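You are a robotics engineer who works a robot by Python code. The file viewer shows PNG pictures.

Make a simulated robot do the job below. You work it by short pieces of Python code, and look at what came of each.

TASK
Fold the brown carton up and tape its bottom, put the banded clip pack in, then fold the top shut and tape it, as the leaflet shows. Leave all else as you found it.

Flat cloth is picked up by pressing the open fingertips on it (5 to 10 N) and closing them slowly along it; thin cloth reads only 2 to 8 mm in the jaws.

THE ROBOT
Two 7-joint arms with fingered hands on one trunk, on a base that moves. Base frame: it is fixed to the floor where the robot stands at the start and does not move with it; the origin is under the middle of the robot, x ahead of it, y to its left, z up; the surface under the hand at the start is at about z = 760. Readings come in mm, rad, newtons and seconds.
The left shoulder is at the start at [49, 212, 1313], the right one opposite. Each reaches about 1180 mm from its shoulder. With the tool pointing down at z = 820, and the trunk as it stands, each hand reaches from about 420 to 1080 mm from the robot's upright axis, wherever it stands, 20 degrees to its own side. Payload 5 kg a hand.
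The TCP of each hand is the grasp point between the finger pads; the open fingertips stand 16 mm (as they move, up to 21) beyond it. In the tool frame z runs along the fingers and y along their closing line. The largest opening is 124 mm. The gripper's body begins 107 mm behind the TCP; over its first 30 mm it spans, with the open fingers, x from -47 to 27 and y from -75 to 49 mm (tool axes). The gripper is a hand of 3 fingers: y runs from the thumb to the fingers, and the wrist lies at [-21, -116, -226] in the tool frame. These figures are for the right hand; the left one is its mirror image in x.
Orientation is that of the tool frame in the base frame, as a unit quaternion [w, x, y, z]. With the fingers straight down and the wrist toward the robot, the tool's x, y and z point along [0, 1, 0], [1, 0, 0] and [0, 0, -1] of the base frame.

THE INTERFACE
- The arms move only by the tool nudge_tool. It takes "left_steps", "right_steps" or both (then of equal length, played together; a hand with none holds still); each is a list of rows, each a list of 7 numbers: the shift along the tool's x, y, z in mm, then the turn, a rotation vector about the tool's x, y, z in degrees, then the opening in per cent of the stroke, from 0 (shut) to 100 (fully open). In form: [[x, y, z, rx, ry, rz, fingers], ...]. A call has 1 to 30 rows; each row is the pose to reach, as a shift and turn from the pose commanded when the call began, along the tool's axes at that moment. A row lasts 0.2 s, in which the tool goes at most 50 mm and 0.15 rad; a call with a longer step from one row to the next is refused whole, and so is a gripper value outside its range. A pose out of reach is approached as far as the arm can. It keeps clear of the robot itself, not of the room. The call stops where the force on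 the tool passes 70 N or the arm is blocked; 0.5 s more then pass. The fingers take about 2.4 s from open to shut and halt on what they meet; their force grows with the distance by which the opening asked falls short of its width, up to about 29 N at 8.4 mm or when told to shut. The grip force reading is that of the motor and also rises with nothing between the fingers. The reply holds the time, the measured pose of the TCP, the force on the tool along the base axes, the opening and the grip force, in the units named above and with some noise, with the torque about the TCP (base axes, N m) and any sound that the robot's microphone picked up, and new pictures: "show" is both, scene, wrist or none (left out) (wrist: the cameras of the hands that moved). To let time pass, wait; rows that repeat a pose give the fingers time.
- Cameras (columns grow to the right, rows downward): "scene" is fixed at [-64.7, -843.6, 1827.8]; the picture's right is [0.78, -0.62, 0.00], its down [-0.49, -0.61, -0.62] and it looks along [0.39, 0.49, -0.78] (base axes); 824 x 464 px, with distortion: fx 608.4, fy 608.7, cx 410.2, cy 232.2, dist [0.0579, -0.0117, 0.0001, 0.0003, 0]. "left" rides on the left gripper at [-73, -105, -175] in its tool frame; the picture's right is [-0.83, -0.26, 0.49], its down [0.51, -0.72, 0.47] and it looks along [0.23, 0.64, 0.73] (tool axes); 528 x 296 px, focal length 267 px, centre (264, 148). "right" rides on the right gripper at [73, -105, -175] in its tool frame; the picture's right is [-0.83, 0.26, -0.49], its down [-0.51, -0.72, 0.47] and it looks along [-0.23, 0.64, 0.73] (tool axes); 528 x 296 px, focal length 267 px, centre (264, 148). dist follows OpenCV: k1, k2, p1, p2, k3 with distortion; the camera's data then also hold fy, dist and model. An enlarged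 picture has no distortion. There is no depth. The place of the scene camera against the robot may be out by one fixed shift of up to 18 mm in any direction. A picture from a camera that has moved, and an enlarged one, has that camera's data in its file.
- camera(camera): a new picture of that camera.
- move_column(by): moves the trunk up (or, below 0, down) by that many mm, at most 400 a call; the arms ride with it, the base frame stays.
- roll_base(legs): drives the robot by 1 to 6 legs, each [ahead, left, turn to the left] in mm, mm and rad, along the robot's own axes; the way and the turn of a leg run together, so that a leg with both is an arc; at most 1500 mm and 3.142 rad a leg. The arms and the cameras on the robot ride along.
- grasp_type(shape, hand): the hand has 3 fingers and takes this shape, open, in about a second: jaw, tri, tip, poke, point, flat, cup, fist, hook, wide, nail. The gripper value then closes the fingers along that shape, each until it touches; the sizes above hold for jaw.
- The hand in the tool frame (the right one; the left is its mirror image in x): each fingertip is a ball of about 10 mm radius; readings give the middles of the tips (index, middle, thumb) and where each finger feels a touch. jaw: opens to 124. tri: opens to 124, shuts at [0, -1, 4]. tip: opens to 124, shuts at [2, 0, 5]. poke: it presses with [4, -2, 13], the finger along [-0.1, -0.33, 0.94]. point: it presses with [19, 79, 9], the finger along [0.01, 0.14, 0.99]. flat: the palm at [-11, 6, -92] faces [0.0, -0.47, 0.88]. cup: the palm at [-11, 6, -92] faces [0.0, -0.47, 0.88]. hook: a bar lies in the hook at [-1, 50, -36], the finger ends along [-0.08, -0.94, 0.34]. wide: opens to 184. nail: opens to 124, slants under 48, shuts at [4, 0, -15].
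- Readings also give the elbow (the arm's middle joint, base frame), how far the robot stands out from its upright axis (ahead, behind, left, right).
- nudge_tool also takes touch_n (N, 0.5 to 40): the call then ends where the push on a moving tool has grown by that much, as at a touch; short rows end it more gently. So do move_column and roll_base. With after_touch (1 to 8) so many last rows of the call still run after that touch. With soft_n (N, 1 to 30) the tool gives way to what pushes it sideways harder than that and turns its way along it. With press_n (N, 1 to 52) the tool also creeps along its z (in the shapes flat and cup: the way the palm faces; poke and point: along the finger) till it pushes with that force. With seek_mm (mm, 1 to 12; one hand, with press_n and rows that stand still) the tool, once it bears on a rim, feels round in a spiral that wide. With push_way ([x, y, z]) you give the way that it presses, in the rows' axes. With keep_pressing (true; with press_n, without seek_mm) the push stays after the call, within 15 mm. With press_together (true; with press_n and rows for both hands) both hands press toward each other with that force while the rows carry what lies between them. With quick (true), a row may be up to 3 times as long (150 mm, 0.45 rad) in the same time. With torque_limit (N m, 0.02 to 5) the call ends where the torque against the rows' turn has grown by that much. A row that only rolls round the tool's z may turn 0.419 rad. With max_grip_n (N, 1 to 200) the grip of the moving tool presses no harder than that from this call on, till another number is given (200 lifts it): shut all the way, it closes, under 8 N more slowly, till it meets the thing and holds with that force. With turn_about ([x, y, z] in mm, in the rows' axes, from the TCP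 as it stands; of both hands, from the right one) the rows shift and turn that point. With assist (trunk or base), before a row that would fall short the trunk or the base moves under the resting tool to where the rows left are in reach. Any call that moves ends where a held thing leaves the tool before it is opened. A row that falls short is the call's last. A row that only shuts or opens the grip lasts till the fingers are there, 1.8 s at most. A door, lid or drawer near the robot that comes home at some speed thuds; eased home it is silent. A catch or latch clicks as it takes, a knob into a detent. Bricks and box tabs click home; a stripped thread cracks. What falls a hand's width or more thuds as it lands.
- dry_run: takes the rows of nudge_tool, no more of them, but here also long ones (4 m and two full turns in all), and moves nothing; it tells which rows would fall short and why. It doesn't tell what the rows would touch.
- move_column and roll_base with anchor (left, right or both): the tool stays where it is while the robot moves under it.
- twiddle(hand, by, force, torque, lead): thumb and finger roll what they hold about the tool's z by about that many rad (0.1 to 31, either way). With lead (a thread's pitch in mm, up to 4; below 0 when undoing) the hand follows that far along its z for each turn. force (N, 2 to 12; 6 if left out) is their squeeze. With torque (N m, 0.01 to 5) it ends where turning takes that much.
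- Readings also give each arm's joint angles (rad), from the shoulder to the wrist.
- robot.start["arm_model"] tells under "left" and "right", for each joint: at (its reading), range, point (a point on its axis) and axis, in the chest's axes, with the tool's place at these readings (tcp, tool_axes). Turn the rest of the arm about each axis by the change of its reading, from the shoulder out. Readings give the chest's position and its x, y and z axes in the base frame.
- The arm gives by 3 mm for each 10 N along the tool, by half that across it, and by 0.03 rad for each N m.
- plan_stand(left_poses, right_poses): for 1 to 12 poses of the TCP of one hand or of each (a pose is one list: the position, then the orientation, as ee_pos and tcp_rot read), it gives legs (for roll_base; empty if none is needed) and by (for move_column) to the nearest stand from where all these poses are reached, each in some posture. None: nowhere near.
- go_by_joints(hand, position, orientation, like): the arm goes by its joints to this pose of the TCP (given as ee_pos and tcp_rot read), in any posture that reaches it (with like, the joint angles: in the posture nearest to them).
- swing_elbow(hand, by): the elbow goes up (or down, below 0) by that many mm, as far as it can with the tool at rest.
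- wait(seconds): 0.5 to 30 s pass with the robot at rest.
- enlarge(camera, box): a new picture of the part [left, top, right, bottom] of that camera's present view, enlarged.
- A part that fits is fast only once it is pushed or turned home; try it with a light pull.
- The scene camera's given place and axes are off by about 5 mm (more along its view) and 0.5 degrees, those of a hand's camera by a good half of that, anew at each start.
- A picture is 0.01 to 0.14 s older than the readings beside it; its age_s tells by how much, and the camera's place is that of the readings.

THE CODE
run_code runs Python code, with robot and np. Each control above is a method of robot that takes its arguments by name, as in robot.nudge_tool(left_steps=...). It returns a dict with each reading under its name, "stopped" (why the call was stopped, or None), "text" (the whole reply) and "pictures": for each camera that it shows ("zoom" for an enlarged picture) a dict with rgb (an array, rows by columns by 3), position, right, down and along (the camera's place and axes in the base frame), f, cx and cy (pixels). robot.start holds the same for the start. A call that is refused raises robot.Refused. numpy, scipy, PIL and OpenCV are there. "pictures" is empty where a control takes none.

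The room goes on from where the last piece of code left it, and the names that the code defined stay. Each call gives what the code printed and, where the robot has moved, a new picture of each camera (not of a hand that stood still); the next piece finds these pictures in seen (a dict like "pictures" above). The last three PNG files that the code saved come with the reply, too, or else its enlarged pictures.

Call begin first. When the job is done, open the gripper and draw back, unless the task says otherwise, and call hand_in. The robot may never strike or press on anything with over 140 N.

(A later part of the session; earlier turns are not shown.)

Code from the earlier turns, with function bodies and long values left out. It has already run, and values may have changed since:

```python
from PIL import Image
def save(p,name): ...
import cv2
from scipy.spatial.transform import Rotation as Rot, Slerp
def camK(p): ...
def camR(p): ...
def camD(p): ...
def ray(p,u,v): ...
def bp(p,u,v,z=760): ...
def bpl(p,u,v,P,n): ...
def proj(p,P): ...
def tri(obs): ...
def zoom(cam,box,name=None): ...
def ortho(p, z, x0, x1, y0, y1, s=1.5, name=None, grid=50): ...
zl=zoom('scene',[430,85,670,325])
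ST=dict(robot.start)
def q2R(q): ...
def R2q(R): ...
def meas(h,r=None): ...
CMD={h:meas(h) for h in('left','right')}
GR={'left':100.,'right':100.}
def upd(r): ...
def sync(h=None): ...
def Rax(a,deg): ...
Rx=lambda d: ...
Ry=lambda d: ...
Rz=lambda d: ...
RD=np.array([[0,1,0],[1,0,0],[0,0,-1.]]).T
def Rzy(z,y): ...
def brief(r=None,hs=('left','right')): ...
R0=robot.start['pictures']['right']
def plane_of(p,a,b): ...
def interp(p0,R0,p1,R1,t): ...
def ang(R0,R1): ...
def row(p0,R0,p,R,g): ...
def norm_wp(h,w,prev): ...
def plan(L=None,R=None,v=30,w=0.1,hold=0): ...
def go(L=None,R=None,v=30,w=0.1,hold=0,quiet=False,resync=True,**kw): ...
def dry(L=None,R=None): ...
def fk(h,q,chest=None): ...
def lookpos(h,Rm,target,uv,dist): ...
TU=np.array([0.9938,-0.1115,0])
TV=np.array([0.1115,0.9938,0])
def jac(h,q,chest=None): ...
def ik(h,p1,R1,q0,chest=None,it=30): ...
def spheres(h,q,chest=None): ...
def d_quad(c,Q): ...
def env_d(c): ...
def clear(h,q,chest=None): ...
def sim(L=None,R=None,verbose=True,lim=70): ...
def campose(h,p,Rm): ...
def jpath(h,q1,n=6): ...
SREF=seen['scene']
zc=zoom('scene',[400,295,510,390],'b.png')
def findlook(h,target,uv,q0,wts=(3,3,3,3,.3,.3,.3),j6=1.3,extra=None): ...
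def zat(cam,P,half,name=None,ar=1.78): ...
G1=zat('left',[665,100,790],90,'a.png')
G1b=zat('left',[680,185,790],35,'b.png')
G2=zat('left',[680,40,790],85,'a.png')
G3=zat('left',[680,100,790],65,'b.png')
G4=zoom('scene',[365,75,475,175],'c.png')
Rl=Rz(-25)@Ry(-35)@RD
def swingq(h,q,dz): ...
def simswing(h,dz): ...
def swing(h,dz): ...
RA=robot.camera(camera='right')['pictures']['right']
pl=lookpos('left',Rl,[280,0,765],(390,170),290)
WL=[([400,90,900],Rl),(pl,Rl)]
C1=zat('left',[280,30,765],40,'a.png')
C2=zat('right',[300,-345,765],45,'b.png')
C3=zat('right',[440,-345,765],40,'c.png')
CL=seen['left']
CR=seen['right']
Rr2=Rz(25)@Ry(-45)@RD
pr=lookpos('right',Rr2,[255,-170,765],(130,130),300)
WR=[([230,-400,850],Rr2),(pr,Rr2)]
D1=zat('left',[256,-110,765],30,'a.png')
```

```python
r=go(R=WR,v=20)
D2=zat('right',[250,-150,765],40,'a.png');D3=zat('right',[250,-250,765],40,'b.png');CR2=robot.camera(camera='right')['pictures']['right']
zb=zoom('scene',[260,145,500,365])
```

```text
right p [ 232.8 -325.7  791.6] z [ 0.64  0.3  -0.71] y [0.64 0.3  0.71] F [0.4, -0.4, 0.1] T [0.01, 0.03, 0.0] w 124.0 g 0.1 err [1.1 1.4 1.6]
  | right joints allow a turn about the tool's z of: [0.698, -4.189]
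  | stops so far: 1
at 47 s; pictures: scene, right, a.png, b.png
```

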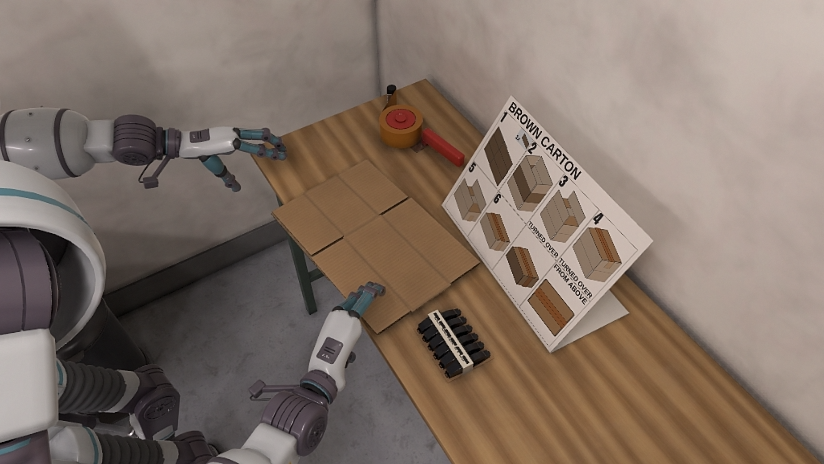

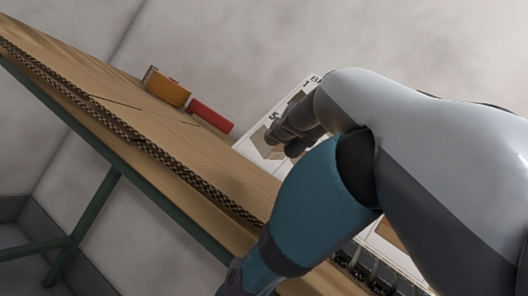

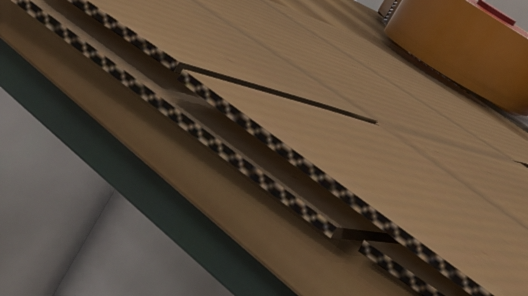

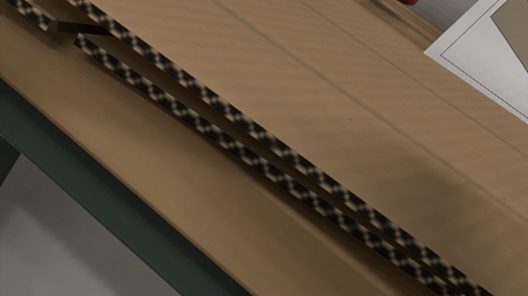

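```python
from scipy.optimize import least_squares
Za=zoom('scene',[265,195,385,285]);Zb=zoom('scene',[340,250,490,350])
OBS={'roller':[('left',G1b,256,67),('left',G2,87,182),('left',G3,122,157),('scene',G4,280,58)],
'teeth':[('left',G1b,357,128),('left',G2,111,216),('left',G3,146,179),('scene',G4,259,89)],
'bladebase':[('left',G1b,365,77),('left',G2,120,198),('left',G3,156,161),('scene',G4,281,89)],
'hub':[('left',G1,475,141),('left',G2,301,232),('left',G3,351,146),('scene',G4,323,195)],
'tablecorner':[('left',G1,147,81),('left',G2,65,57),('left',G3,102,97),('scene',G4,436,16)],
'nl':[('left',C1,320,220),('scene',Za,141,83)],
'slitn':[('left',D1,409,77),('right',D2,178,64),('scene',Za,339,306)],
'slitfar':[('left',D1,45,112),('right',D2,376,121),('scene',Za,507,209)],
'nr':[('right',C2,138,196),('scene',Zb,237,386)],
'fr':[('right',C3,366,123),('scene',Zb,711,57)],
'wr1':[('right',C2,372,134),('right',C3,127,207),('scene',Zb,401,283)],
'wr2':[('right',C2,514,88),('right',C3,288,153),('scene',Zb,577,158)],
'wl1':[('left',C1,108,150),('scene',zb,253,99)],
'packc':[('right',C2,382,224),('scene',zc,210,163)],
'band':[('right',C3,302,208),('scene',zc,326,71)],
'leafBL':[('right',D3,423,53),('left',CL,351,97),('right',CR,151,93),('scene',zl,207,230)],
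'leafTL':[('right',CR,251,10),('scene',zl,339,20)],
'leafBR':[('right',R0,185,167),('right',RA,237,248),('scene',SREF,550,352)]}
COR={k:np.zeros(6) for k in('scene','left','right')}
def corr(p,cam,c=None):
    c=COR[cam] if c is None else c
    q=dict(p);R=camR(p);q['position']=np.array(p['position'])+R.T@c[:3];R2=Rot.from_rotvec(c[3:]).as_matrix()@R
    q['right'],q['down'],q['along']=R2;return q
keys=list(OBS);X0=np.array([tri([o[1:] for o in OBS[k]])[0] for k in keys])
def res(x):
    C={'scene':x[:6],'left':x[6:12],'right':x[12:18]};X=x[18:].reshape(-1,3);r=[]
    for k,P in zip(keys,X):
        for cam,p,u,v in OBS[k]:
            o,d=ray(corr(p,cam,C[cam]),u,v);r+=list(np.cross(d,P-o)/(1.0))
        if k in('tablecorner',): r.append((P[2]-760)/2)
        if k=='packc': r.append((P[2]-762)/2)
    r+=list(x[:3]/14)+list(x[3:6]/.008)
    for j in(6,12): r+=list(x[j:j+3]/2.5)+list(x[j+3:j+6]/.005)
    return np.array(r)
s=least_squares(res,np.r_[np.zeros(18),X0.ravel()],loss='soft_l1',x_scale=np.r_[[1,1,1,.002,.002,.002]*3,np.ones(X0.size)])
print(s.x[:18].reshape(3,6),s.cost)
COR={'scene':s.x[:6],'left':s.x[6:12],'right':s.x[12:18]}
for k,P in zip(keys,s.x[18:].reshape(-1,3)): print(k,P.round(1),tri([(corr(p,c),u,v) for c,p,u,v in OBS[k]])[1])
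```

```text
[[ 4.141  6.993  2.471  0.003  0.002  0.008]
 [-3.193  2.645  0.166  0.004  0.003  0.002]
 [ 2.186  0.089  0.881  0.001  0.001  0.004]] 12.78899693560265
roller [689.  180.4 813.7] [0.4, 0.4, 0.6, 0.6]
teeth [664.5 167.5 813.1] [0.9, 0.8, 0.3, 0.1]
bladebase [673.8 159.7 813.8] [0.4, 0.1, 0.7, 0.4]
hub [633.4  69.5 818.7] [0.6, 0.5, 0.6, 0.9]
tablecorner [827.8 210.4 760. ] [0.7, 0.5, 0.4, 0.2]
nl [247.7  48.2 764.2] [0.7, 0.7]
slitn [ 248.2 -116.7  771.5] [0.5, 0.7, 0.4]
slitfar [ 329.9 -118.4  772.4] [1.5, 1.2, 2.0]
nr [ 246.6 -356.9  773.3] [0.1, 0.1]
fr [ 518.9 -353.7  772.4] [0.2, 0.2]
wr1 [ 332.3 -359.6  772.5] [0.3, 0.3, 0.3]
wr2 [ 434.4 -357.9  772.4] [0.4, 0.2, 0.2]
wl1 [336.1  52.9 763.2] [0.2, 0.2]
packc [ 313.4 -386.5  761.9] [0.1, 0.1]
band [ 366.3 -394.9  790.5] [0.1, 0.1]
leafBL [ 564.4 -174.9  764.9] [0.6, 0.7, 1.3, 1.7]
leafTL [ 707.6 -203.9 1025.1] [0.3, 0.3]
leafBR [ 487.1 -587.6  765.1] [0.6, 0.2, 0.4]
at 47 s; pictures: 088_zoom.png, 089_zoom.png
```

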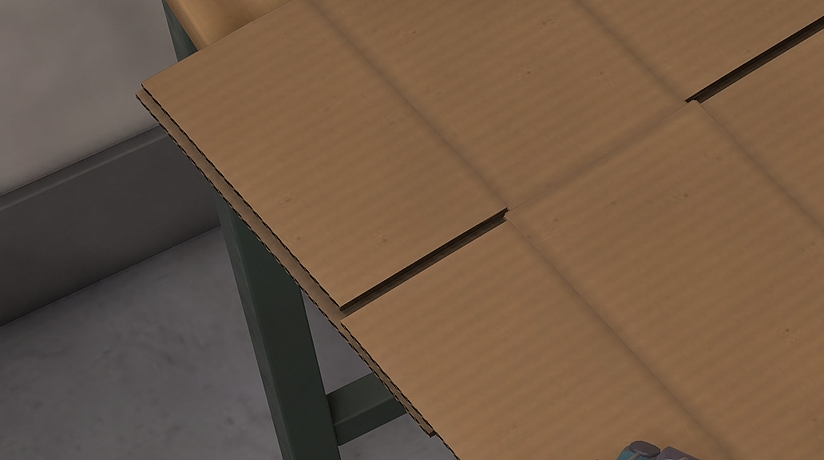

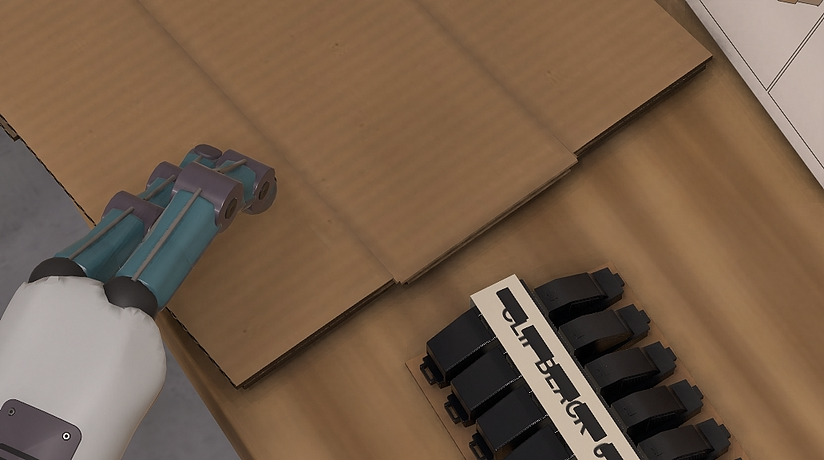

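```python
def shot(cam): return corr(robot.camera(camera=cam)['pictures'][cam],cam)
def zoom(cam,box,name=None):
    r=robot.enlarge(camera=cam,box=[int(x) for x in box]);p=r['pictures']['zoom']
    if name: save(p,name)
    return corr(p,cam)
SC=corr(SREF,'scene')
def zat(cam,P,half,name=None,ar=1.78):
    p=SC if cam=='scene' else shot(cam);u,v=proj(p,P)[0];H,Wd=p['rgb'].shape[:2]
    hw=min(half*ar,Wd/2);hh=min(half,H/2)
    u=np.clip(u,hw,Wd-hw);v=np.clip(v,hh,H-hh)
    return zoom(cam,[u-hw,v-hh,u+hw,v+hh],name)
for u,v in[(250,148),(330,272),(395,378),(450,463),(424,79),(824,415)]: 
    P=bp(SC,u,v);print(P.round(),round(P@TU),round(P@TV))
LEAF=np.array([[564,-175,762],[487,-588,762],[630,-617,1025],[708,-204,1025.]])
def env_d(c):
    u=c@TU;v=c@TV
    dt=np.linalg.norm([max(272-u,0),max(v-302,0),max(c[2]-760,0,700-c[2])])
    return {'wallL':608-v,'wallB':810-u,'table':dt,'leaf':d_quad(c,LEAF),'behind':u+580}
def planeview(p,O,ex,ey,x0,x1,y0,y1,s=2,grid=20):
    # picture right = ex, down = ey
    xs=x0+np.arange(int((x1-x0)*s))/s;ys=y0+np.arange(int((y1-y0)*s))/s;X,Y=np.meshgrid(xs,ys)
    P=np.array(O)+X[...,None]*np.array(ex)+Y[...,None]*np.array(ey)
    Xc=(P-np.array(p['position']))@camR(p).T;x=Xc[...,0]/Xc[...,2];y=Xc[...,1]/Xc[...,2];k=camD(p);r2=x*x+y*y;g=1+k[0]*r2+k[1]*r2*r2;K=camK(p)
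    im=cv2.remap(np.asarray(p['rgb']).astype('uint8'),(K[0,0]*x*g+K[0,2]).astype('float32'),(K[1,1]*y*g+K[1,2]).astype('float32'),cv2.INTER_CUBIC)
    ov=im.copy()
    gx=np.arange(np.ceil(x0/grid)*grid,x1,grid);gy=np.arange(np.ceil(y0/grid)*grid,y1,grid)
    for a in gx: cv2.line(ov,(int((a-x0)*s),0),(int((a-x0)*s),9999),(255,0,0) if a==0 else (0,255,255),1)
    for a in gy: cv2.line(ov,(0,int((a-y0)*s)),(9999,int((a-y0)*s)),(255,0,0) if a==0 else (0,255,255),1)
    im=cv2.addWeighted(im,.75,ov,.25,0)
    for a in gx[::2]: cv2.putText(im,str(int(a)),(int((a-x0)*s)+1,10),0,.35,(255,255,0),1)
    for a in gy[::2]: cv2.putText(im,str(int(a)),(1,int((a-y0)*s)-1),0,.35,(255,255,0),1)
    return im
ph=np.array([380,-380,1030.]);d=ph+[-80,30,0]-SC['position'];d/=np.linalg.norm(d)
zt=np.array([1,0,0.])-d*d[0];zt/=np.linalg.norm(zt);Rh=np.array([-d,np.cross(zt,-d),zt]).T
WR=[([240,-340,900],Rr2),(ph,Rh)];sim(L=(None,),R=WR,lim=150);dry(R=WR)
```

```text
[310. 263. 760.] 279 296
[ 259. -171.  760.] 277 -141
[ 222. -446.  760.] 271 -419
[ 203. -626.  760.] 272 -600
[823. 211. 760.] 795 301
[ 780. -963.  760.] 883 -870
left rows 31 err 0.0 q [-0.16  0.81 -0.11  2.22  0.3  -0.26  0.33] elbow [-319.  434. 1004.] {'wallL': (124, 'elbow', 0), 'table': (137, 'knuckle', 30), 'behind': (127, 'elbow', 30)}
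right rows 31 err 0.2 q [ 0.15 -0.34 -0.05  2.18  1.84  0.73 -0.08] elbow [-239. -173.  865.] {'table': (111, 'palm', 0)}
arm-arm (233, 'cam', 'fore', 30)
every row is in reach
right fingertips at the last pose, as now bent (base frame): [[381.0, -446.0, 1000.0], [391.0, -434.0, 980.0], [383.0, -320.0, 1069.0]]
at 47 s; pictures: scene
```

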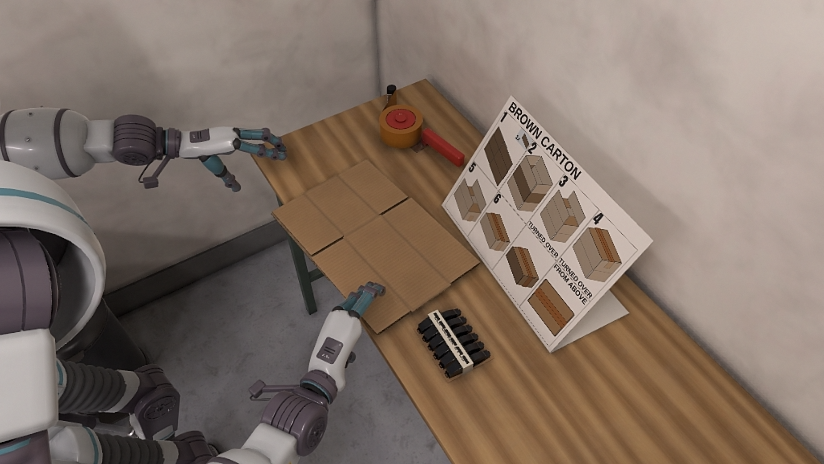

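```python
ph=np.array([370,-330,1050.]);d=ph+[-30,-60,0]-SC['position'];d/=np.linalg.norm(d)
a=np.array([.45,.9,0]);zt=a-d*(d@a);zt/=np.linalg.norm(zt);Rh=np.array([-d,np.cross(zt,-d),zt]).T
WR=[([240,-340,900],Rr2),(ph,Rh)];sim(L=(None,),R=WR,lim=100);print(Rh)
```

```text
left rows 25 err 0.0 q [-0.16  0.81 -0.11  2.22  0.3  -0.26  0.33] elbow [-319.  434. 1004.] {}
right rows 25 err 0.0 q [ 0.39  0.84 -0.6   1.86  0.9   0.83  1.58] elbow [-142. -675.  983.] {'table': (66, 'wrist', 24)}
arm-arm (418, 'knuckle', 'knuckle', 0)
[[-0.41   0.877  0.251]
 [-0.466 -0.438  0.768]
 [ 0.784  0.198  0.589]]
at 47 s; pictures: none, as the robot has not moved
```

```python
ph=np.array([350,-340,1140.]);d=ph+[-30,-60,-40]-SC['position'];d/=np.linalg.norm(d)
zt=a-d*(d@a);zt/=np.linalg.norm(zt);Rh=np.array([-d,np.cross(zt,-d),zt]).T
WR=[([240,-340,920],Rr2),([290,-340,1040],Rr2),(ph,Rh)];sim(R=WR,lim=200);r=go(R=WR)
def grip(h,g,**kw):
    return go(**{h[0].upper():(None,None,g)},hold=1,**kw)
def shape(h,s):
    r=upd(robot.grasp_type(shape=s,hand=h));GR[h]=100.;return r
def handview(label):
    p,Rm=meas('right');zz=zat('scene',p+Rm@[0,0,-90],135,ar=1.3)
    im=planeview(zz,p,Rm[:,2],Rm[:,1],-260,60,-150,160,1.5)
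    cv2.putText(im,label,(30,450),0,.7,(255,255,255),2);print(label,ST['right_fingertips'],ST['right_width']);return im
ims=[]
for g in(100,50,0):
    grip('right',g,quiet=True);ims.append(handview('jaw %d'%g))
Image.fromarray(np.hstack(ims)).save('a.png')
ims=[]
for s in('wide','flat','point'):
    shape('right',s);ims.append(handview(s))
Image.fromarray(np.hstack(ims)).save('b.png')
ims=[]
for s in('poke','hook'):
    shape('right',s);ims.append(handview(s))
grip('right',0,quiet=True);ims.append(handview('hook shut'))
Image.fromarray(np.hstack(ims)).save('c.png');shape('right','jaw');print()
```

```text
right rows 32 err 13.7 q [ 0.19  0.6  -0.15  2.06  0.48  0.47  1.95] elbow [-213. -598.  917.] {'table': (111, 'palm', 0), 'behind': (187, 'elbow', 1)}
right p [ 350.6 -340.3 1139.8] z [0.25 0.76 0.6 ] y [ 0.88 -0.44  0.19] F [-0.8, -0.4, -0.1] T [0.0, -0.02, 0.02] w 124.0 g 0.1 err [ 0.6 -0.3 -0.2]
  | right joints allow a turn about the tool's z of: [1.222, -6.283]
  | stops so far: 1
jaw 100 [[9.6, 70.2, 3.2], [-16.4, 71.8, 4.1], [-0.2, -72.3, 2.2]] 124.0
jaw 50 [[8.4, 39.9, 5.4], [-14.6, 41.5, 5.2], [0.5, -42.8, 3.9]] 61.0
jaw 0 [[8.0, 5.3, 5.0], [-14.6, 3.4, 3.9], [-1.1, -6.7, 3.3]] 0.3
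wide [[9.1, 99.8, -17.9], [-15.6, 96.7, -15.3], [-0.6, -96.9, -13.8]] 175.3
flat [[15.7, 116.5, -28.9], [-15.9, 128.8, -21.9], [64.8, 62.5, -57.7]] 118.8
point [[19.4, 78.4, -1.9], [-13.3, -8.0, -67.3], [24.5, 40.9, -34.1]] 0.0
poke [[3.0, 8.8, 6.8], [-12.9, -4.1, -50.9], [15.9, -0.9, -44.5]] 0.0
hook [[12.1, 44.8, -16.5], [-15.1, 49.2, -11.9], [62.5, 60.2, -52.8]] 40.3
hook shut [[11.4, 3.4, -69.9], [-14.2, 3.0, -67.3], [50.6, 63.8, -54.6]] 0.2
at 68 s; pictures: scene, right, a.png, b.png, c.png
```

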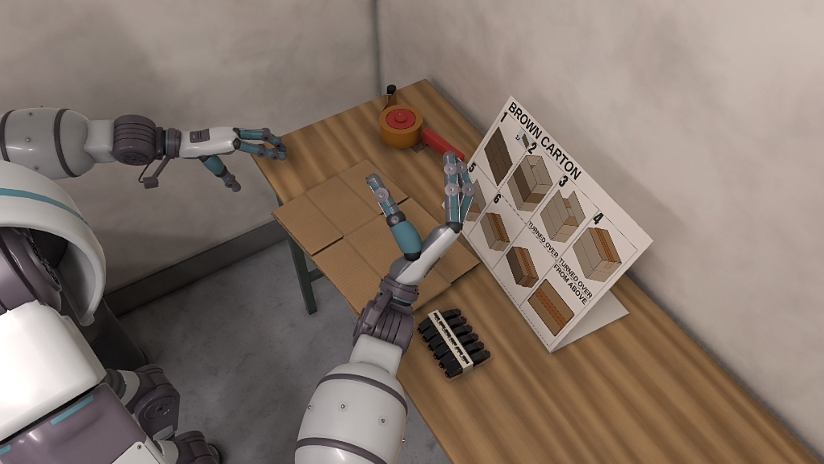

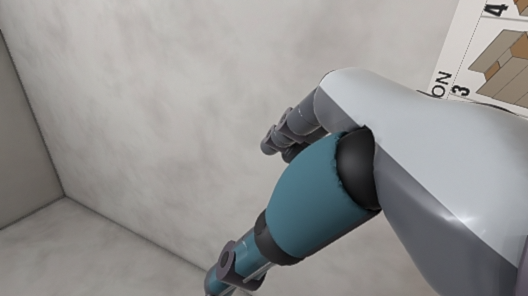

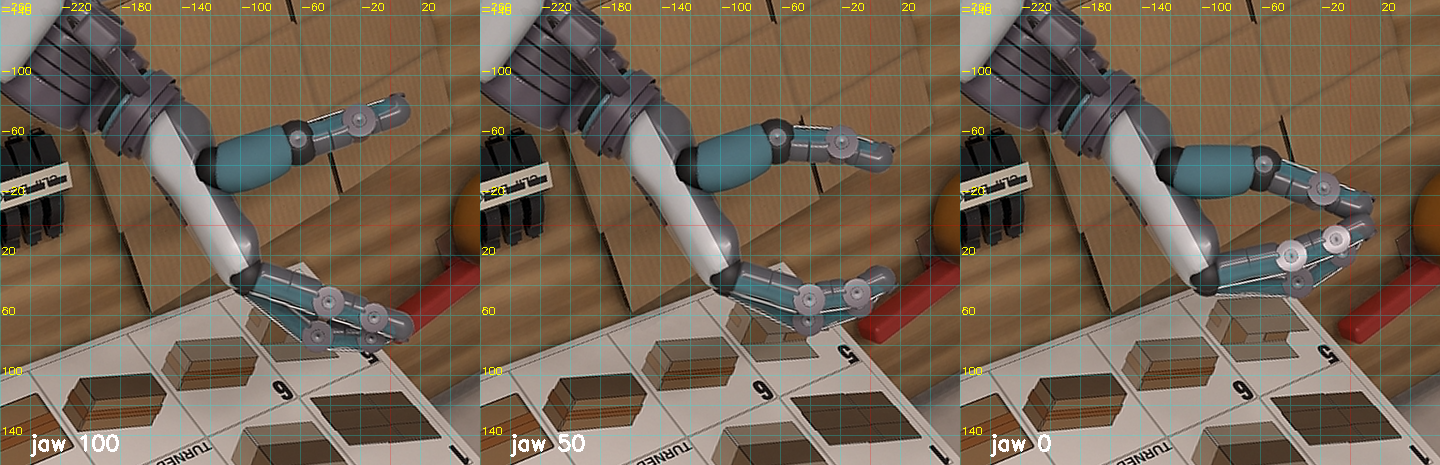

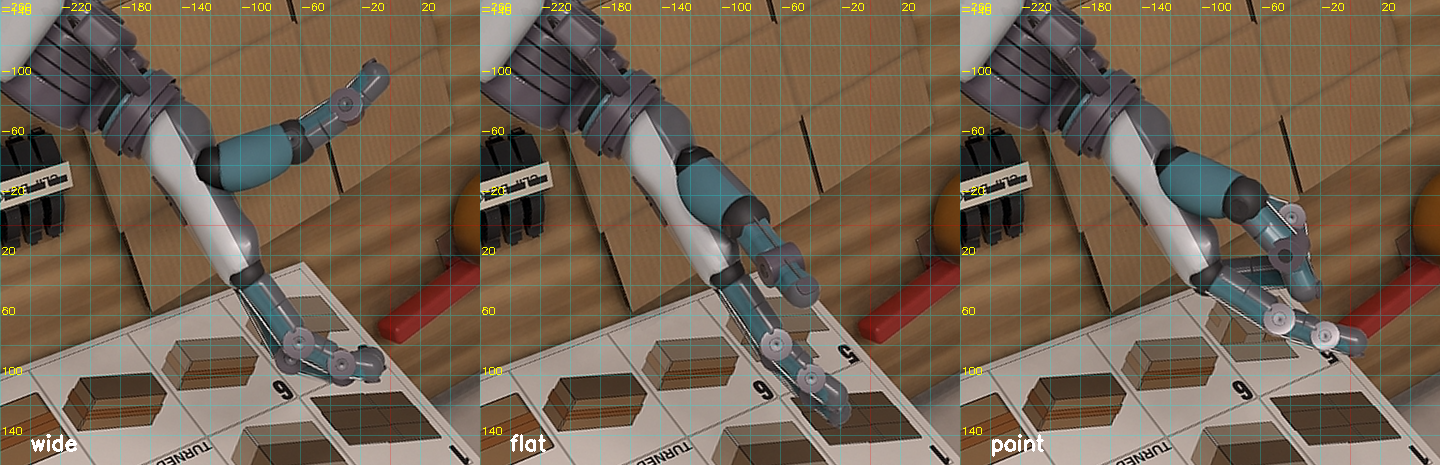

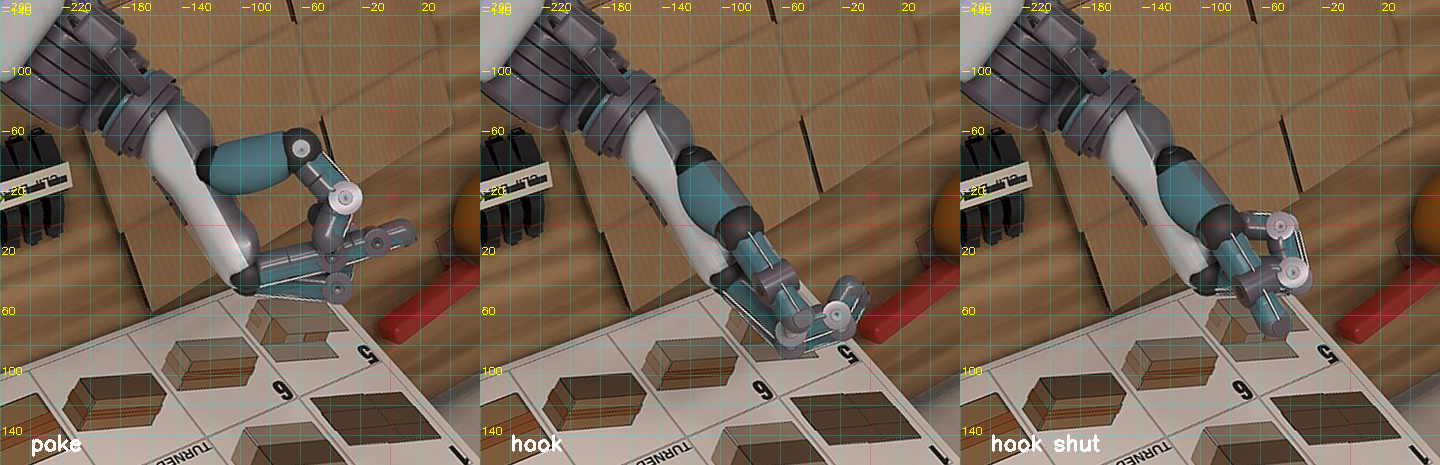

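```python
def unit(v): v=np.array(v,float);return v/np.linalg.norm(v)
def Ralign(a,f,b,g):
    # tool vector a -> base f ; tool vector b toward base g
    return Rzy(f,g)@Rzy(a,b).T
def tips(h,r=None):
    r=r or ST;p,Rm=meas(h,r);return p+np.array(r[h+'_fingertips'])@Rm.T
def at(P,Rm,loc): return np.array(P,float)-Rm@np.array(loc,float)
def wait(s=1,quiet=False,hs=('left','right')):
    r=upd(robot.wait(seconds=s))
    if not quiet: brief(r,hs)
    return r
PKL=np.array([-3,8.8,6.8]);FDL=unit([.1,-.33,.94])
Rf=Ralign(FDL,[0.1,-0.77,-0.63],[0,1,0],[1,0.1,0.25]);print(Rf)
def Rpush(e): return Rzy([0,np.cos(np.radians(e)),-np.sin(np.radians(e))],[0,1,1])
WL=[([300,120,880],Rl),(at([385,60,850],Rf,PKL),Rf),(at([385,44,785],Rf,PKL),Rf)]
WR=[([330,-340,1080],Rh),([384,-300,900],Rpush(75))]
sim(L=WL,R=WR,lim=100)
```

```text
[[ 0.17   0.899  0.404]
 [ 0.557  0.251 -0.792]
 [-0.813  0.36  -0.458]]
left rows 30 err 0.2 q [ 0.24  0.75 -0.49  1.81  0.87  0.07  0.7 ] elbow [-193.  406.  953.] {'table': (18, 'palm', 29)}
right rows 30 err 0.0 q [ 1.32  1.02 -1.26  1.73 -1.05  0.94  1.91] elbow [  49. -722. 1168.] {'table': (83, 'wrist', 5)}
arm-arm (375, 'knuckle', 'knuckle', 26)
at 68 s; pictures: none, as the robot has not moved
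```

```python
Rf=Ralign(FDL,[0.1,-0.77,-0.63],[0,1,0],[1,0.3,0.0]);print(Rf)
WL=[([300,120,880],Rl),(at([385,60,850],Rf,PKL),Rf),(at([385,44,790],Rf,PKL),Rf)]
WR=[([340,-340,1100],Rz(30)@Ry(-50)@RD),([360,-330,1000],Rz(60)@Ry(-25)@RD),([384,-300,920],Rpush(75))]
sim(L=WL,R=WR,lim=100)
shape('left','poke');print(ST['left_fingertips'])
r=go(L=WL,R=WR,w=0.12);print(ST['left_elbow'],ST['right_elbow'],ST['right_joint angles'],tips('left'))
```

```text
[[-0.137  0.89   0.434]
 [ 0.535  0.435 -0.724]
 [-0.834  0.132 -0.536]]
left rows 38 err 0.2 q [ 0.09  0.35 -0.09  1.96  0.6  -0.47  0.79] elbow [-266.  251.  869.] {'table': (46, 'palm', 37)}
right rows 38 err 0.3 q [ 1.15  0.98 -1.    1.75  1.97 -1.06 -1.14] elbow [  36. -713. 1129.] {}
arm-arm (360, 'cam', 'knuckle', 37)
[[-3.8, 5.7, 5.0], [13.3, -3.8, -55.0], [-13.4, -2.4, -43.4]]
left p [375.8  46.3 789.1] z [ 0.44 -0.72 -0.53] y [0.89 0.43 0.14] F [-1.1, -0.2, 0.3] T [0.01, -0.05, -0.01] w 0.0 g 0.1 err [ 2.  -0.4 -0.9]
right p [ 385.5 -302.8  919.6] z [ 0.    0.26 -0.97] y [-0.    0.97  0.26] F [-0.5, 0.2, -0.6] T [-0.01, 0.02, -0.03] w 118.1 g 0.1 err [ 1.5 -2.8 -0.4]
  | left joints allow a turn about the tool's z of: [5.236, -2.443]
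  | right joints allow a turn about the tool's z of: [3.491, -2.269]
  | stops so far: 1
[-265.9, 249.7, 866.4] [32.1, -709.7, 1113.6] [1.11, 0.965, -0.93, 1.749, 1.937, -1.094, -1.134] [[379.01   41.811 790.5  ]
 [346.116  93.353 807.053]
 [351.545  76.428 822.414]]
at 79 s; pictures: scene, right, left
```

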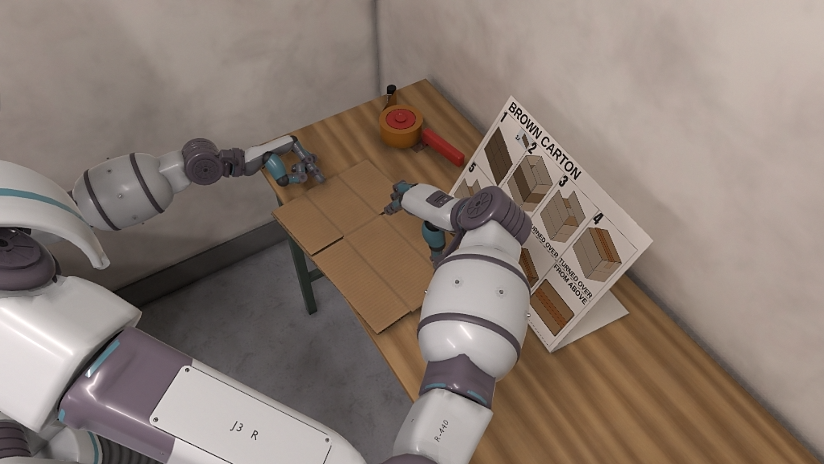

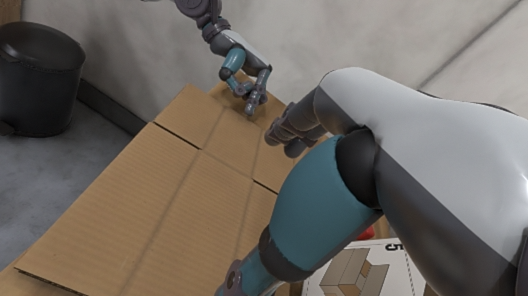

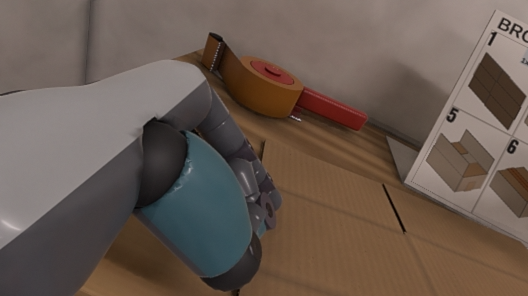

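```python
def mv(h,d,**kw): return go(**{h[0].upper():(CMD[h][0]+np.array(d,float),)},**kw)
def touch(h,d,n=2,v=3,**kw): return mv(h,d,v=v,touch_n=n,**kw)
print(ST['left_fingertips'])
mv('left',np.array([385,44,783])-tips('left')[0],quiet=True)
r=touch('left',[0,0,-14],2,v=2);print(tips('left')[0],ST['left_fingertips'])
r=wait(1,hs=('left',))
```

```text
[[-4.0, 1.1, 3.9], [14.2, -3.5, -56.6], [-8.4, -3.9, -50.2]]
STOPPED: stopped in row 5 (left hand): the force on the tool changed by as much as was asked; the commanded pose now lies on the row's line, as far along as the tool got
left p [381.9  48.4 775.7] z [ 0.44 -0.72 -0.53] y [0.89 0.43 0.14] F [1.3, -0.1, -0.3] T [-0.02, -0.02, -0.01] w 0.0 g 0.1 err [ 2.1 -0.5  7.2]
  | left joints allow a turn about the tool's z of: [5.236, -1.92]
  | stops so far: 1
  | stopped in row 5 (left hand): the force on the tool changed by as much as was asked; the commanded pose now lies on the row's line, as far along as the tool got
[385.351  43.353 777.303] [[-4.5, 1.1, 4.3], [14.2, -3.5, -56.6], [-8.1, -4.9, -50.2]]
left p [381.9  48.4 775.9] z [ 0.44 -0.72 -0.53] y [0.89 0.43 0.14] F [-0.4, -0.1, -0.3] T [-0.01, 0.0, 0.0] w 0.0 g 0.1 err [0.  0.  0.2]
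  | stops so far: 1
at 82 s; pictures: scene, left
```

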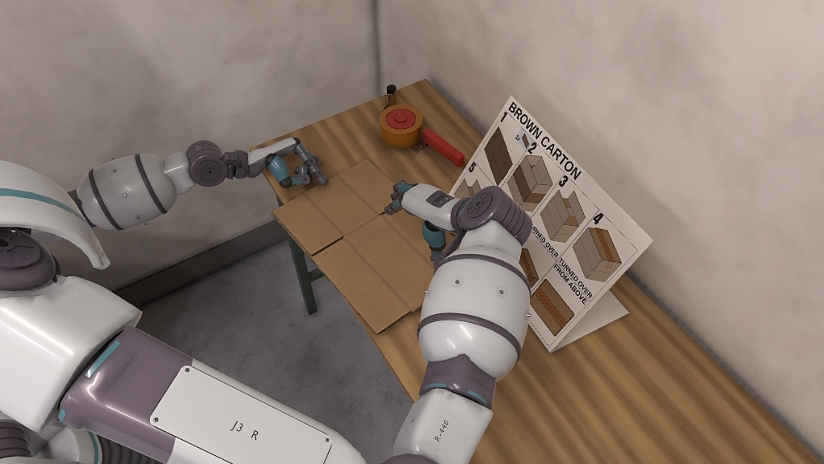

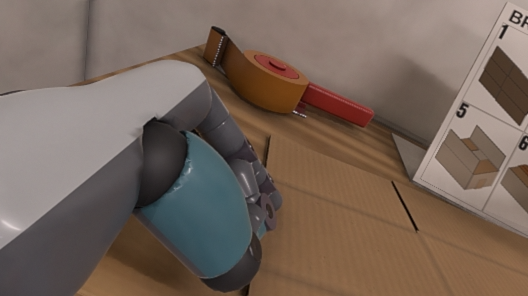

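```python
def F(h): return np.array(ST[h+'_contact_force'])
def step(h,d,hold=3,**kw):
    return mv(h,d,hold=hold,quiet=True,**kw)
for i in range(8):
    r=step('left',[0,0,-1]);print(tips('left')[0].round(1),F('left'),ST['left_fingertips'][0],[l for l in r['text'].split('\n') if 'touch' in l or 'feel' in l])
    if F('left')[2]>3: break
print(r['text'])
```

```text
[384.4  43.5 777.4] [ 0.  -0.7  1.7] [-4.2, 0.5, 3.8] ['left_touch: [[3.3, 5.5, 12.3], -, -]']
[385.9  44.6 777.2] [-1.1  0.3  4.1] [-3.7, 1.9, 4.3] ['left_touch: [[3.0, 5.6, 13.5], -, -]']
time: 83.8
left_ee_pos: [381.8, 48.9, 776.2]
left_tcp_rot: [0.438, 0.491, 0.725, -0.202]
left_contact_force: [-1.1, 0.3, 4.1]
left_mean force: [-0.02, 0.42, 4.31]
left_wrist_torque: [-0.02, -0.05, -0.03]
left_width: 0.0
left_grip_force: 0.0
left_shape: poke
left_fingertips: [[-3.7, 1.9, 4.3], [14.2, -3.5, -56.6], [-9.1, -3.7, -50.1]]
left_touch: [[3.0, 5.6, 13.5], -, -]
left_joint angles: [0.11, 0.36, -0.103, 1.92, 0.62, -0.435, 0.778]
left_elbow: [-259.3, 256.2, 867.8]
right_ee_pos: [385.5, -302.7, 919.5]
right_tcp_rot: [0.001, -0.002, 0.991, 0.13]
right_contact_force: [0.1, 0.5, -0.3]
right_mean force: [-0.1, -0.13, 0.01]
right_wrist_torque: [0.01, -0.01, -0.02]
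right_width: 118.1
right_grip_force: 0.0
right_shape: jaw
right_fingertips: [[8.0, 70.8, 4.7], [-15.6, 72.3, 5.7], [1.2, -72.5, 2.5]]
right_joint angles: [1.11, 0.965, -0.93, 1.749, 1.937, -1.094, -1.134]
right_elbow: [32.1, -709.7, 1113.6]
left joints allow a turn about the tool's z of: [5.236, -1.92]
trunk travel left (down, up): [-500.0, 63.0]
robot x, y, heading: [-240.0, -124.1, 0.003]
stands out: [707.0, 260.0, 456.0, 683.0]
chest position: [-210.5, -122.2, 1320.1]
chest axes: [[0.9429, 0.0017, -0.3331], [-0.0018, 1.0, 0.0], [0.3331, 0.0006, 0.9429]]
stops so far: 1
at 84 s; pictures: scene
```

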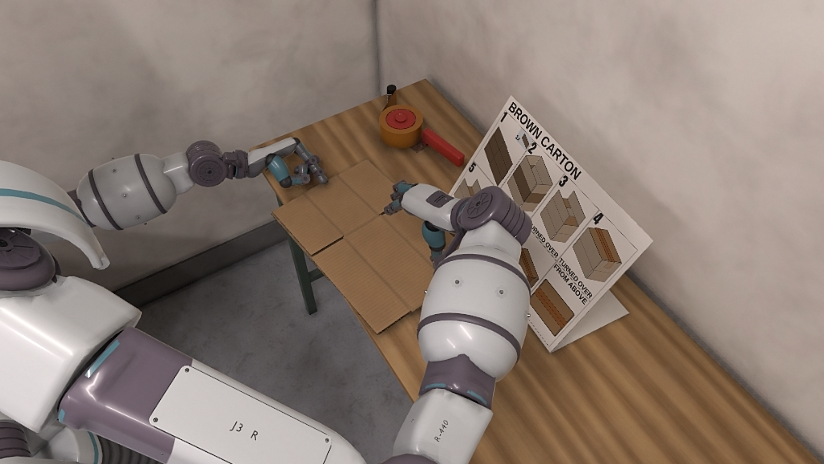

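```python
def upd(r):
    for k in list(ST):
        if k.endswith('mean force') or k.endswith('_touch'): ST.pop(k)
    for k,v in r.items():
        if k!='pictures': ST[k]=v
    return r
def F(h): return np.array(ST.get(h+'_mean force',ST[h+'_contact_force']))
def touches(h):
    t=ST.get(h+'_touch');
    if not t: return None
    p,Rm=meas(h)
    if isinstance(t,str): t=eval(t.replace(', -,',', None,').replace(', -]',', None]').replace('[-,','[None,').replace(', -,',', None,'))
    return [None if (x is None or isinstance(x,str)) else (p+Rm@np.array(x)).round(1).tolist() for x in t]
def brief(r=None,hs=('left','right')):
    r=r or ST
    if r.get('stopped'): print('STOPPED:',r['stopped'][:150])
    for h in hs:
        p,R=meas(h,r)
        print(h,'p',p.round(1),'z',R[:,2].round(2),'y',R[:,1].round(2),'F',F(h),'T',r[h+'_wrist_torque'],'w',r[h+'_width'],'g',r[h+'_grip_force'],'err',(p-CMD[h][0]).round(1),'touch',touches(h))
    known=('time','left_','right_','trunk','robot x','stands','chest','stops so far','stopped in','left joints allow','right joints allow')
    for l in r['text'].split('\n'):
        if not l.startswith(known): print('  |',l)
print(repr(r['left_touch']))
r=mv('left',[3,25,0],v=5,hold=3)
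zat('scene',[385,-100,765],110,'a.png');print()
```

```text
[[3.0, 5.6, 13.5], None, None]
left p [386.4  73.4 776.2] z [ 0.44 -0.72 -0.53] y [0.89 0.44 0.14] F [ 0.24  0.08 -0.11] T [0.0, 0.02, 0.02] w 0.0 g 0.0 err [1.5 0.  2.5] touch None
at 86 s; pictures: scene, left, a.png
```

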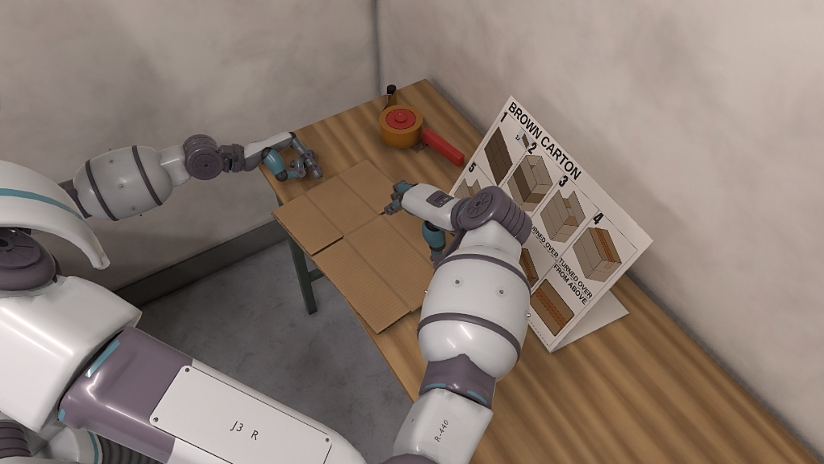

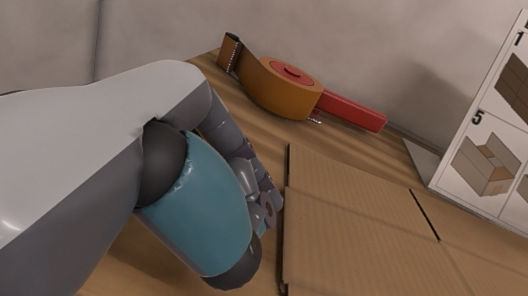

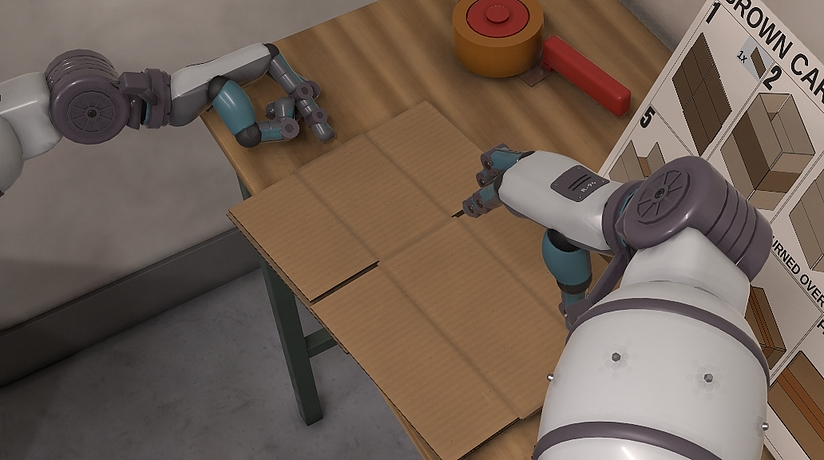

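```python
for i in range(8):
    r=step('left',[0,0,-1]);print(tips('left')[0].round(1),F('left'),touches('left'))
    if F('left')[2]>3: break
ztab=tips('left')[0][2]
mv('left',[0,0,15],quiet=True);mv('left',[10,90,0],quiet=True)
grip('right',45,quiet=True);print(ST['right_fingertips'])
zr=zat('right',[385,-360,770],60,'a.png')
```

```text
[386.9  69.6 776.8] [-0.14 -0.28 -0.32] None
[385.3  68.6 775.2] [ 0.02 -0.03  0.  ] None
[385.9  69.1 774.7] [ 0.17  0.21 -0.17] None
[387.4  67.3 773.7] [-0.14 -0.08 -0.23] None
[387.8  68.8 772.8] [ 0.2  -0.36 -0.12] None
[386.5  70.3 770.8] [-0.2   0.19  0.22] None
[388.   69.6 769.6] [-0.09 -0.03  2.09] [[393.1, 67.7, 759.6], None, None]
[388.2  70.1 769.7] [ 0.46 -0.69  4.91] [[394.1, 68.1, 758.7], None, None]
[[8.1, 37.3, 4.9], [-14.7, 37.9, 5.1], [-0.2, -38.6, 3.3]]
at 98 s; pictures: scene, right, left, a.png
```

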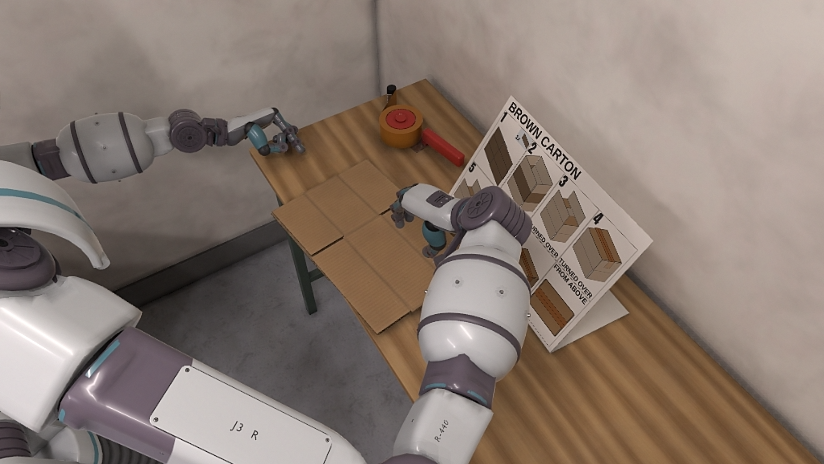

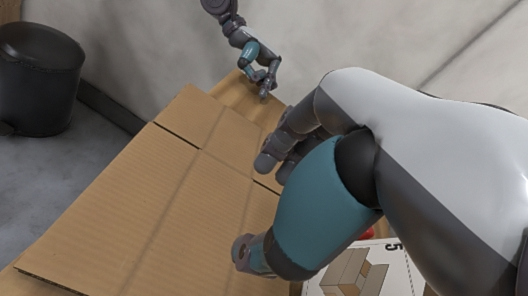

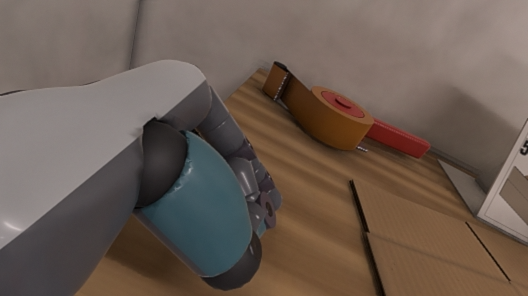

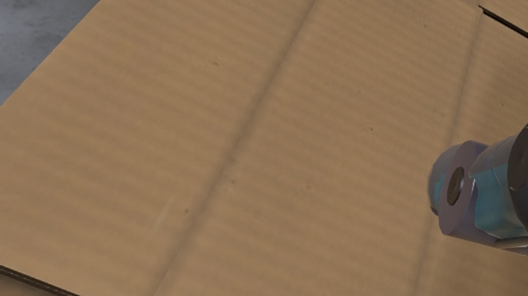

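```python
TH=np.array([-0.2,-38.6,3.3]);Rp=Rpush(80)
WR=[(at([388,-372,830],Rp,TH),Rp)]
r=go(R=WR,hold=2);print(tips('right'))
mv('right',np.array([388,-372,800])-tips('right')[2],quiet=True,hold=2)
r=touch('right',[0,0,-26],3,v=3);print(tips('right'))
```

```text
right p [ 388.2 -335.8  841.3] z [ 0.01  0.18 -0.98] y [-0.01  0.98  0.18] F [ 0.36  0.03 -0.61] T [0.02, -0.02, 0.01] w 54.9 g 0.0 err [ 0.4 -1.2  1.3] touch None
[[ 379.884 -298.263  842.963]
 [ 402.681 -297.513  843.019]
 [ 388.669 -373.222  831.285]]
right p [ 387.8 -335.1  783.2] z [ 0.    0.17 -0.98] y [-0.    0.98  0.17] F [-0.4  0.6  0.9] T [-0.02, 0.0, -0.02] w 54.9 g 0.0 err [ 0.7 -1.8  0.5] touch None
[[ 379.556 -297.545  784.806]
 [ 402.354 -296.837  784.812]
 [ 388.179 -372.542  773.259]]
at 103 s; pictures: scene, right
```

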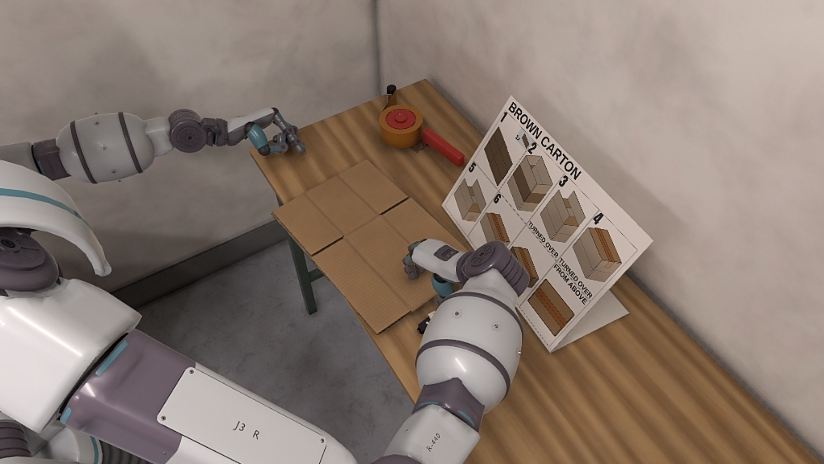

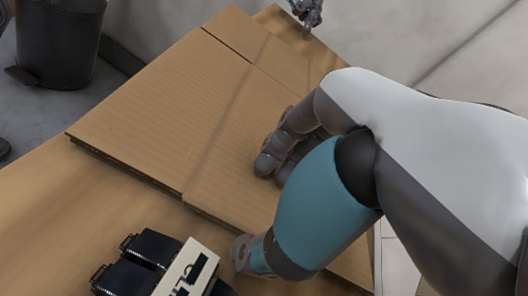

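```python
r=touch('right',[0,85,0],5,v=5,hold=2);print(tips('right'))
simswing('right',-120)
```

```text
STOPPED: stopped in row 8 (right hand): the force on the tool changed by as much as was asked; the commanded pose now lies on the row's line, as far along as t
right p [ 388.5 -306.1  783.6] z [ 0.01  0.18 -0.98] y [-0.    0.98  0.18] F [0.4 0.2 3.1] T [-0.1, 0.0, -0.01] w 53.8 g 0.0 err [  1.4 -57.8   0.9] touch [None, None, [383.3, -345.2, 759.4]]
[[ 380.259 -268.547  785.264]
 [ 403.057 -267.842  785.317]
 [ 388.497 -343.053  772.651]]
right swing q [ 0.71  0.6  -0.41  1.6   1.45 -1.42 -1.23] elbow [ -14. -591.  950.] {'table': (85, 'knuckle')}
at 105 s; pictures: scene, right
```

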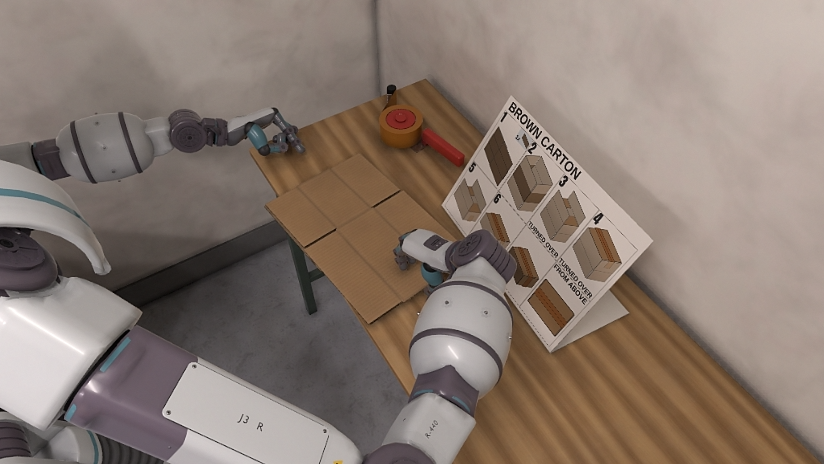

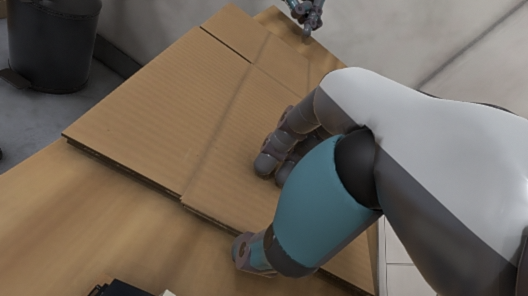

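```python
mv('right',[0,0,1.5],quiet=True)
r=touch('right',[0,58,0],6,v=5,hold=2);print(tips('right'))
mv('right',[0,-6,3],quiet=True);swing('right',-110);r=wait(.5,hs=('right',));print(tips('right'))
zz=zat('scene',[385,-50,765],100,'a.png')
```

```text
right p [ 386.8 -247.4  783.1] z [ 0.01  0.17 -0.98] y [-0.    0.98  0.17] F [ 0.15 -0.46 -0.22] T [-0.02, -0.02, -0.01] w 55.5 g 0.0 err [-1.7  0.7 -2. ] touch None
[[ 378.56  -209.844  784.689]
 [ 401.357 -209.139  784.741]
 [ 387.685 -284.406  774.153]]
right elbow [2.0, -583.7, 951.7] [0.752, 0.59, -0.513, 1.627, 1.442, -1.342, -1.15] None
right p [ 388.  -254.7  786.8] z [ 0.    0.17 -0.98] y [-0.    0.98  0.17] F [-0.02 -0.36  0.35] T [-0.02, 0.01, 0.01] w 55.5 g 0.1 err [-0.5 -0.6 -1.3] touch None
[[ 379.756 -217.145  788.406]
 [ 402.554 -216.437  788.412]
 [ 388.873 -291.706  777.851]]
at 111 s; pictures: scene, right, a.png
```

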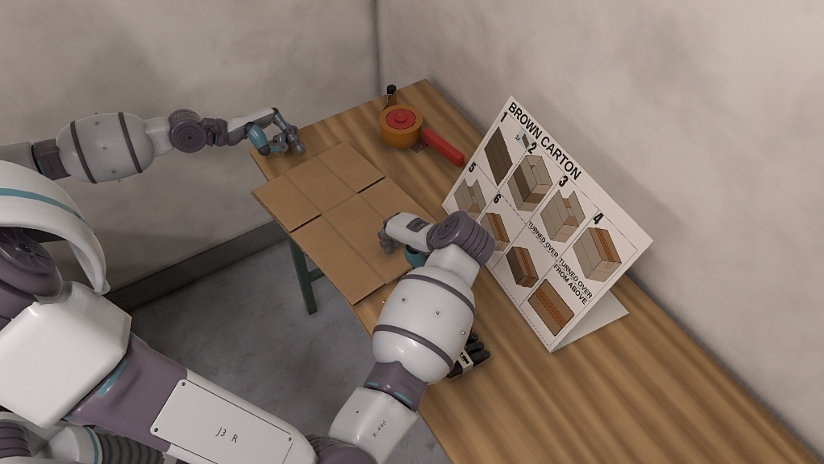

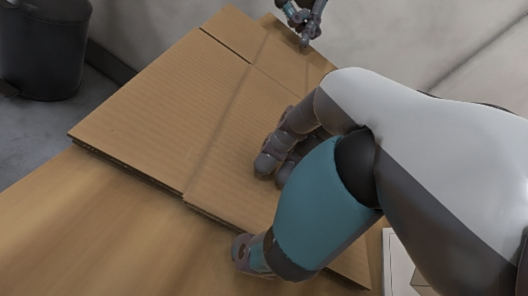

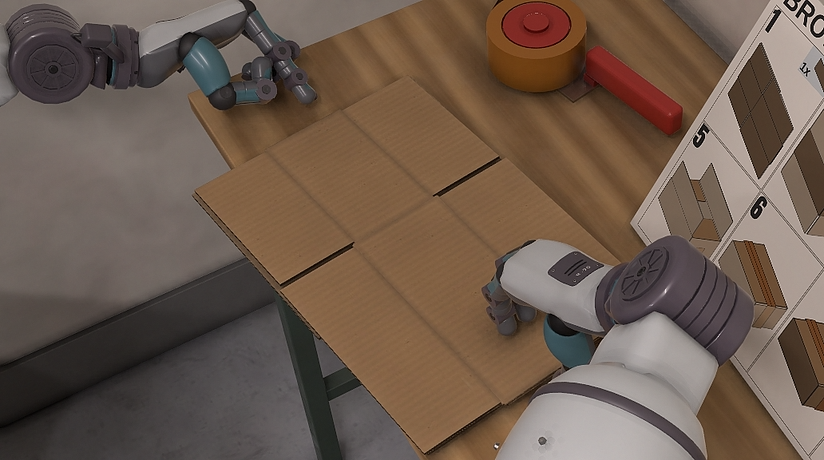

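```python
for n,u,v,z in[('nl',195,190,766.5),('fl',406,76,766.5),('wl1',264,152,766.5),('wl2',341,108,766.5),('nr',425,452,772.5),('wr1',503,404,772.5),('slit1',354,245,772.5),('slit2',437,195,772.5)]: print(n,bp(zz,u,v,z).round(1))
print(tips('left'))
```

```text
nl [242.5 128.  766.5]
fl [505.2 134.8 766.5]
wl1 [324.9 131.  766.5]
wl2 [422.8 136.6 766.5]
nr [ 247.1 -273.1  772.5]
wr1 [ 330.6 -274.9  772.5]
slit1 [327.2 -36.9 772.5]
slit2 [428.8 -33.  772.5]
[[399.005 159.172 784.896]
 [365.955 210.826 801.524]
 [371.149 193.285 817.73 ]]
at 111 s; pictures: none, as the robot has not moved
```

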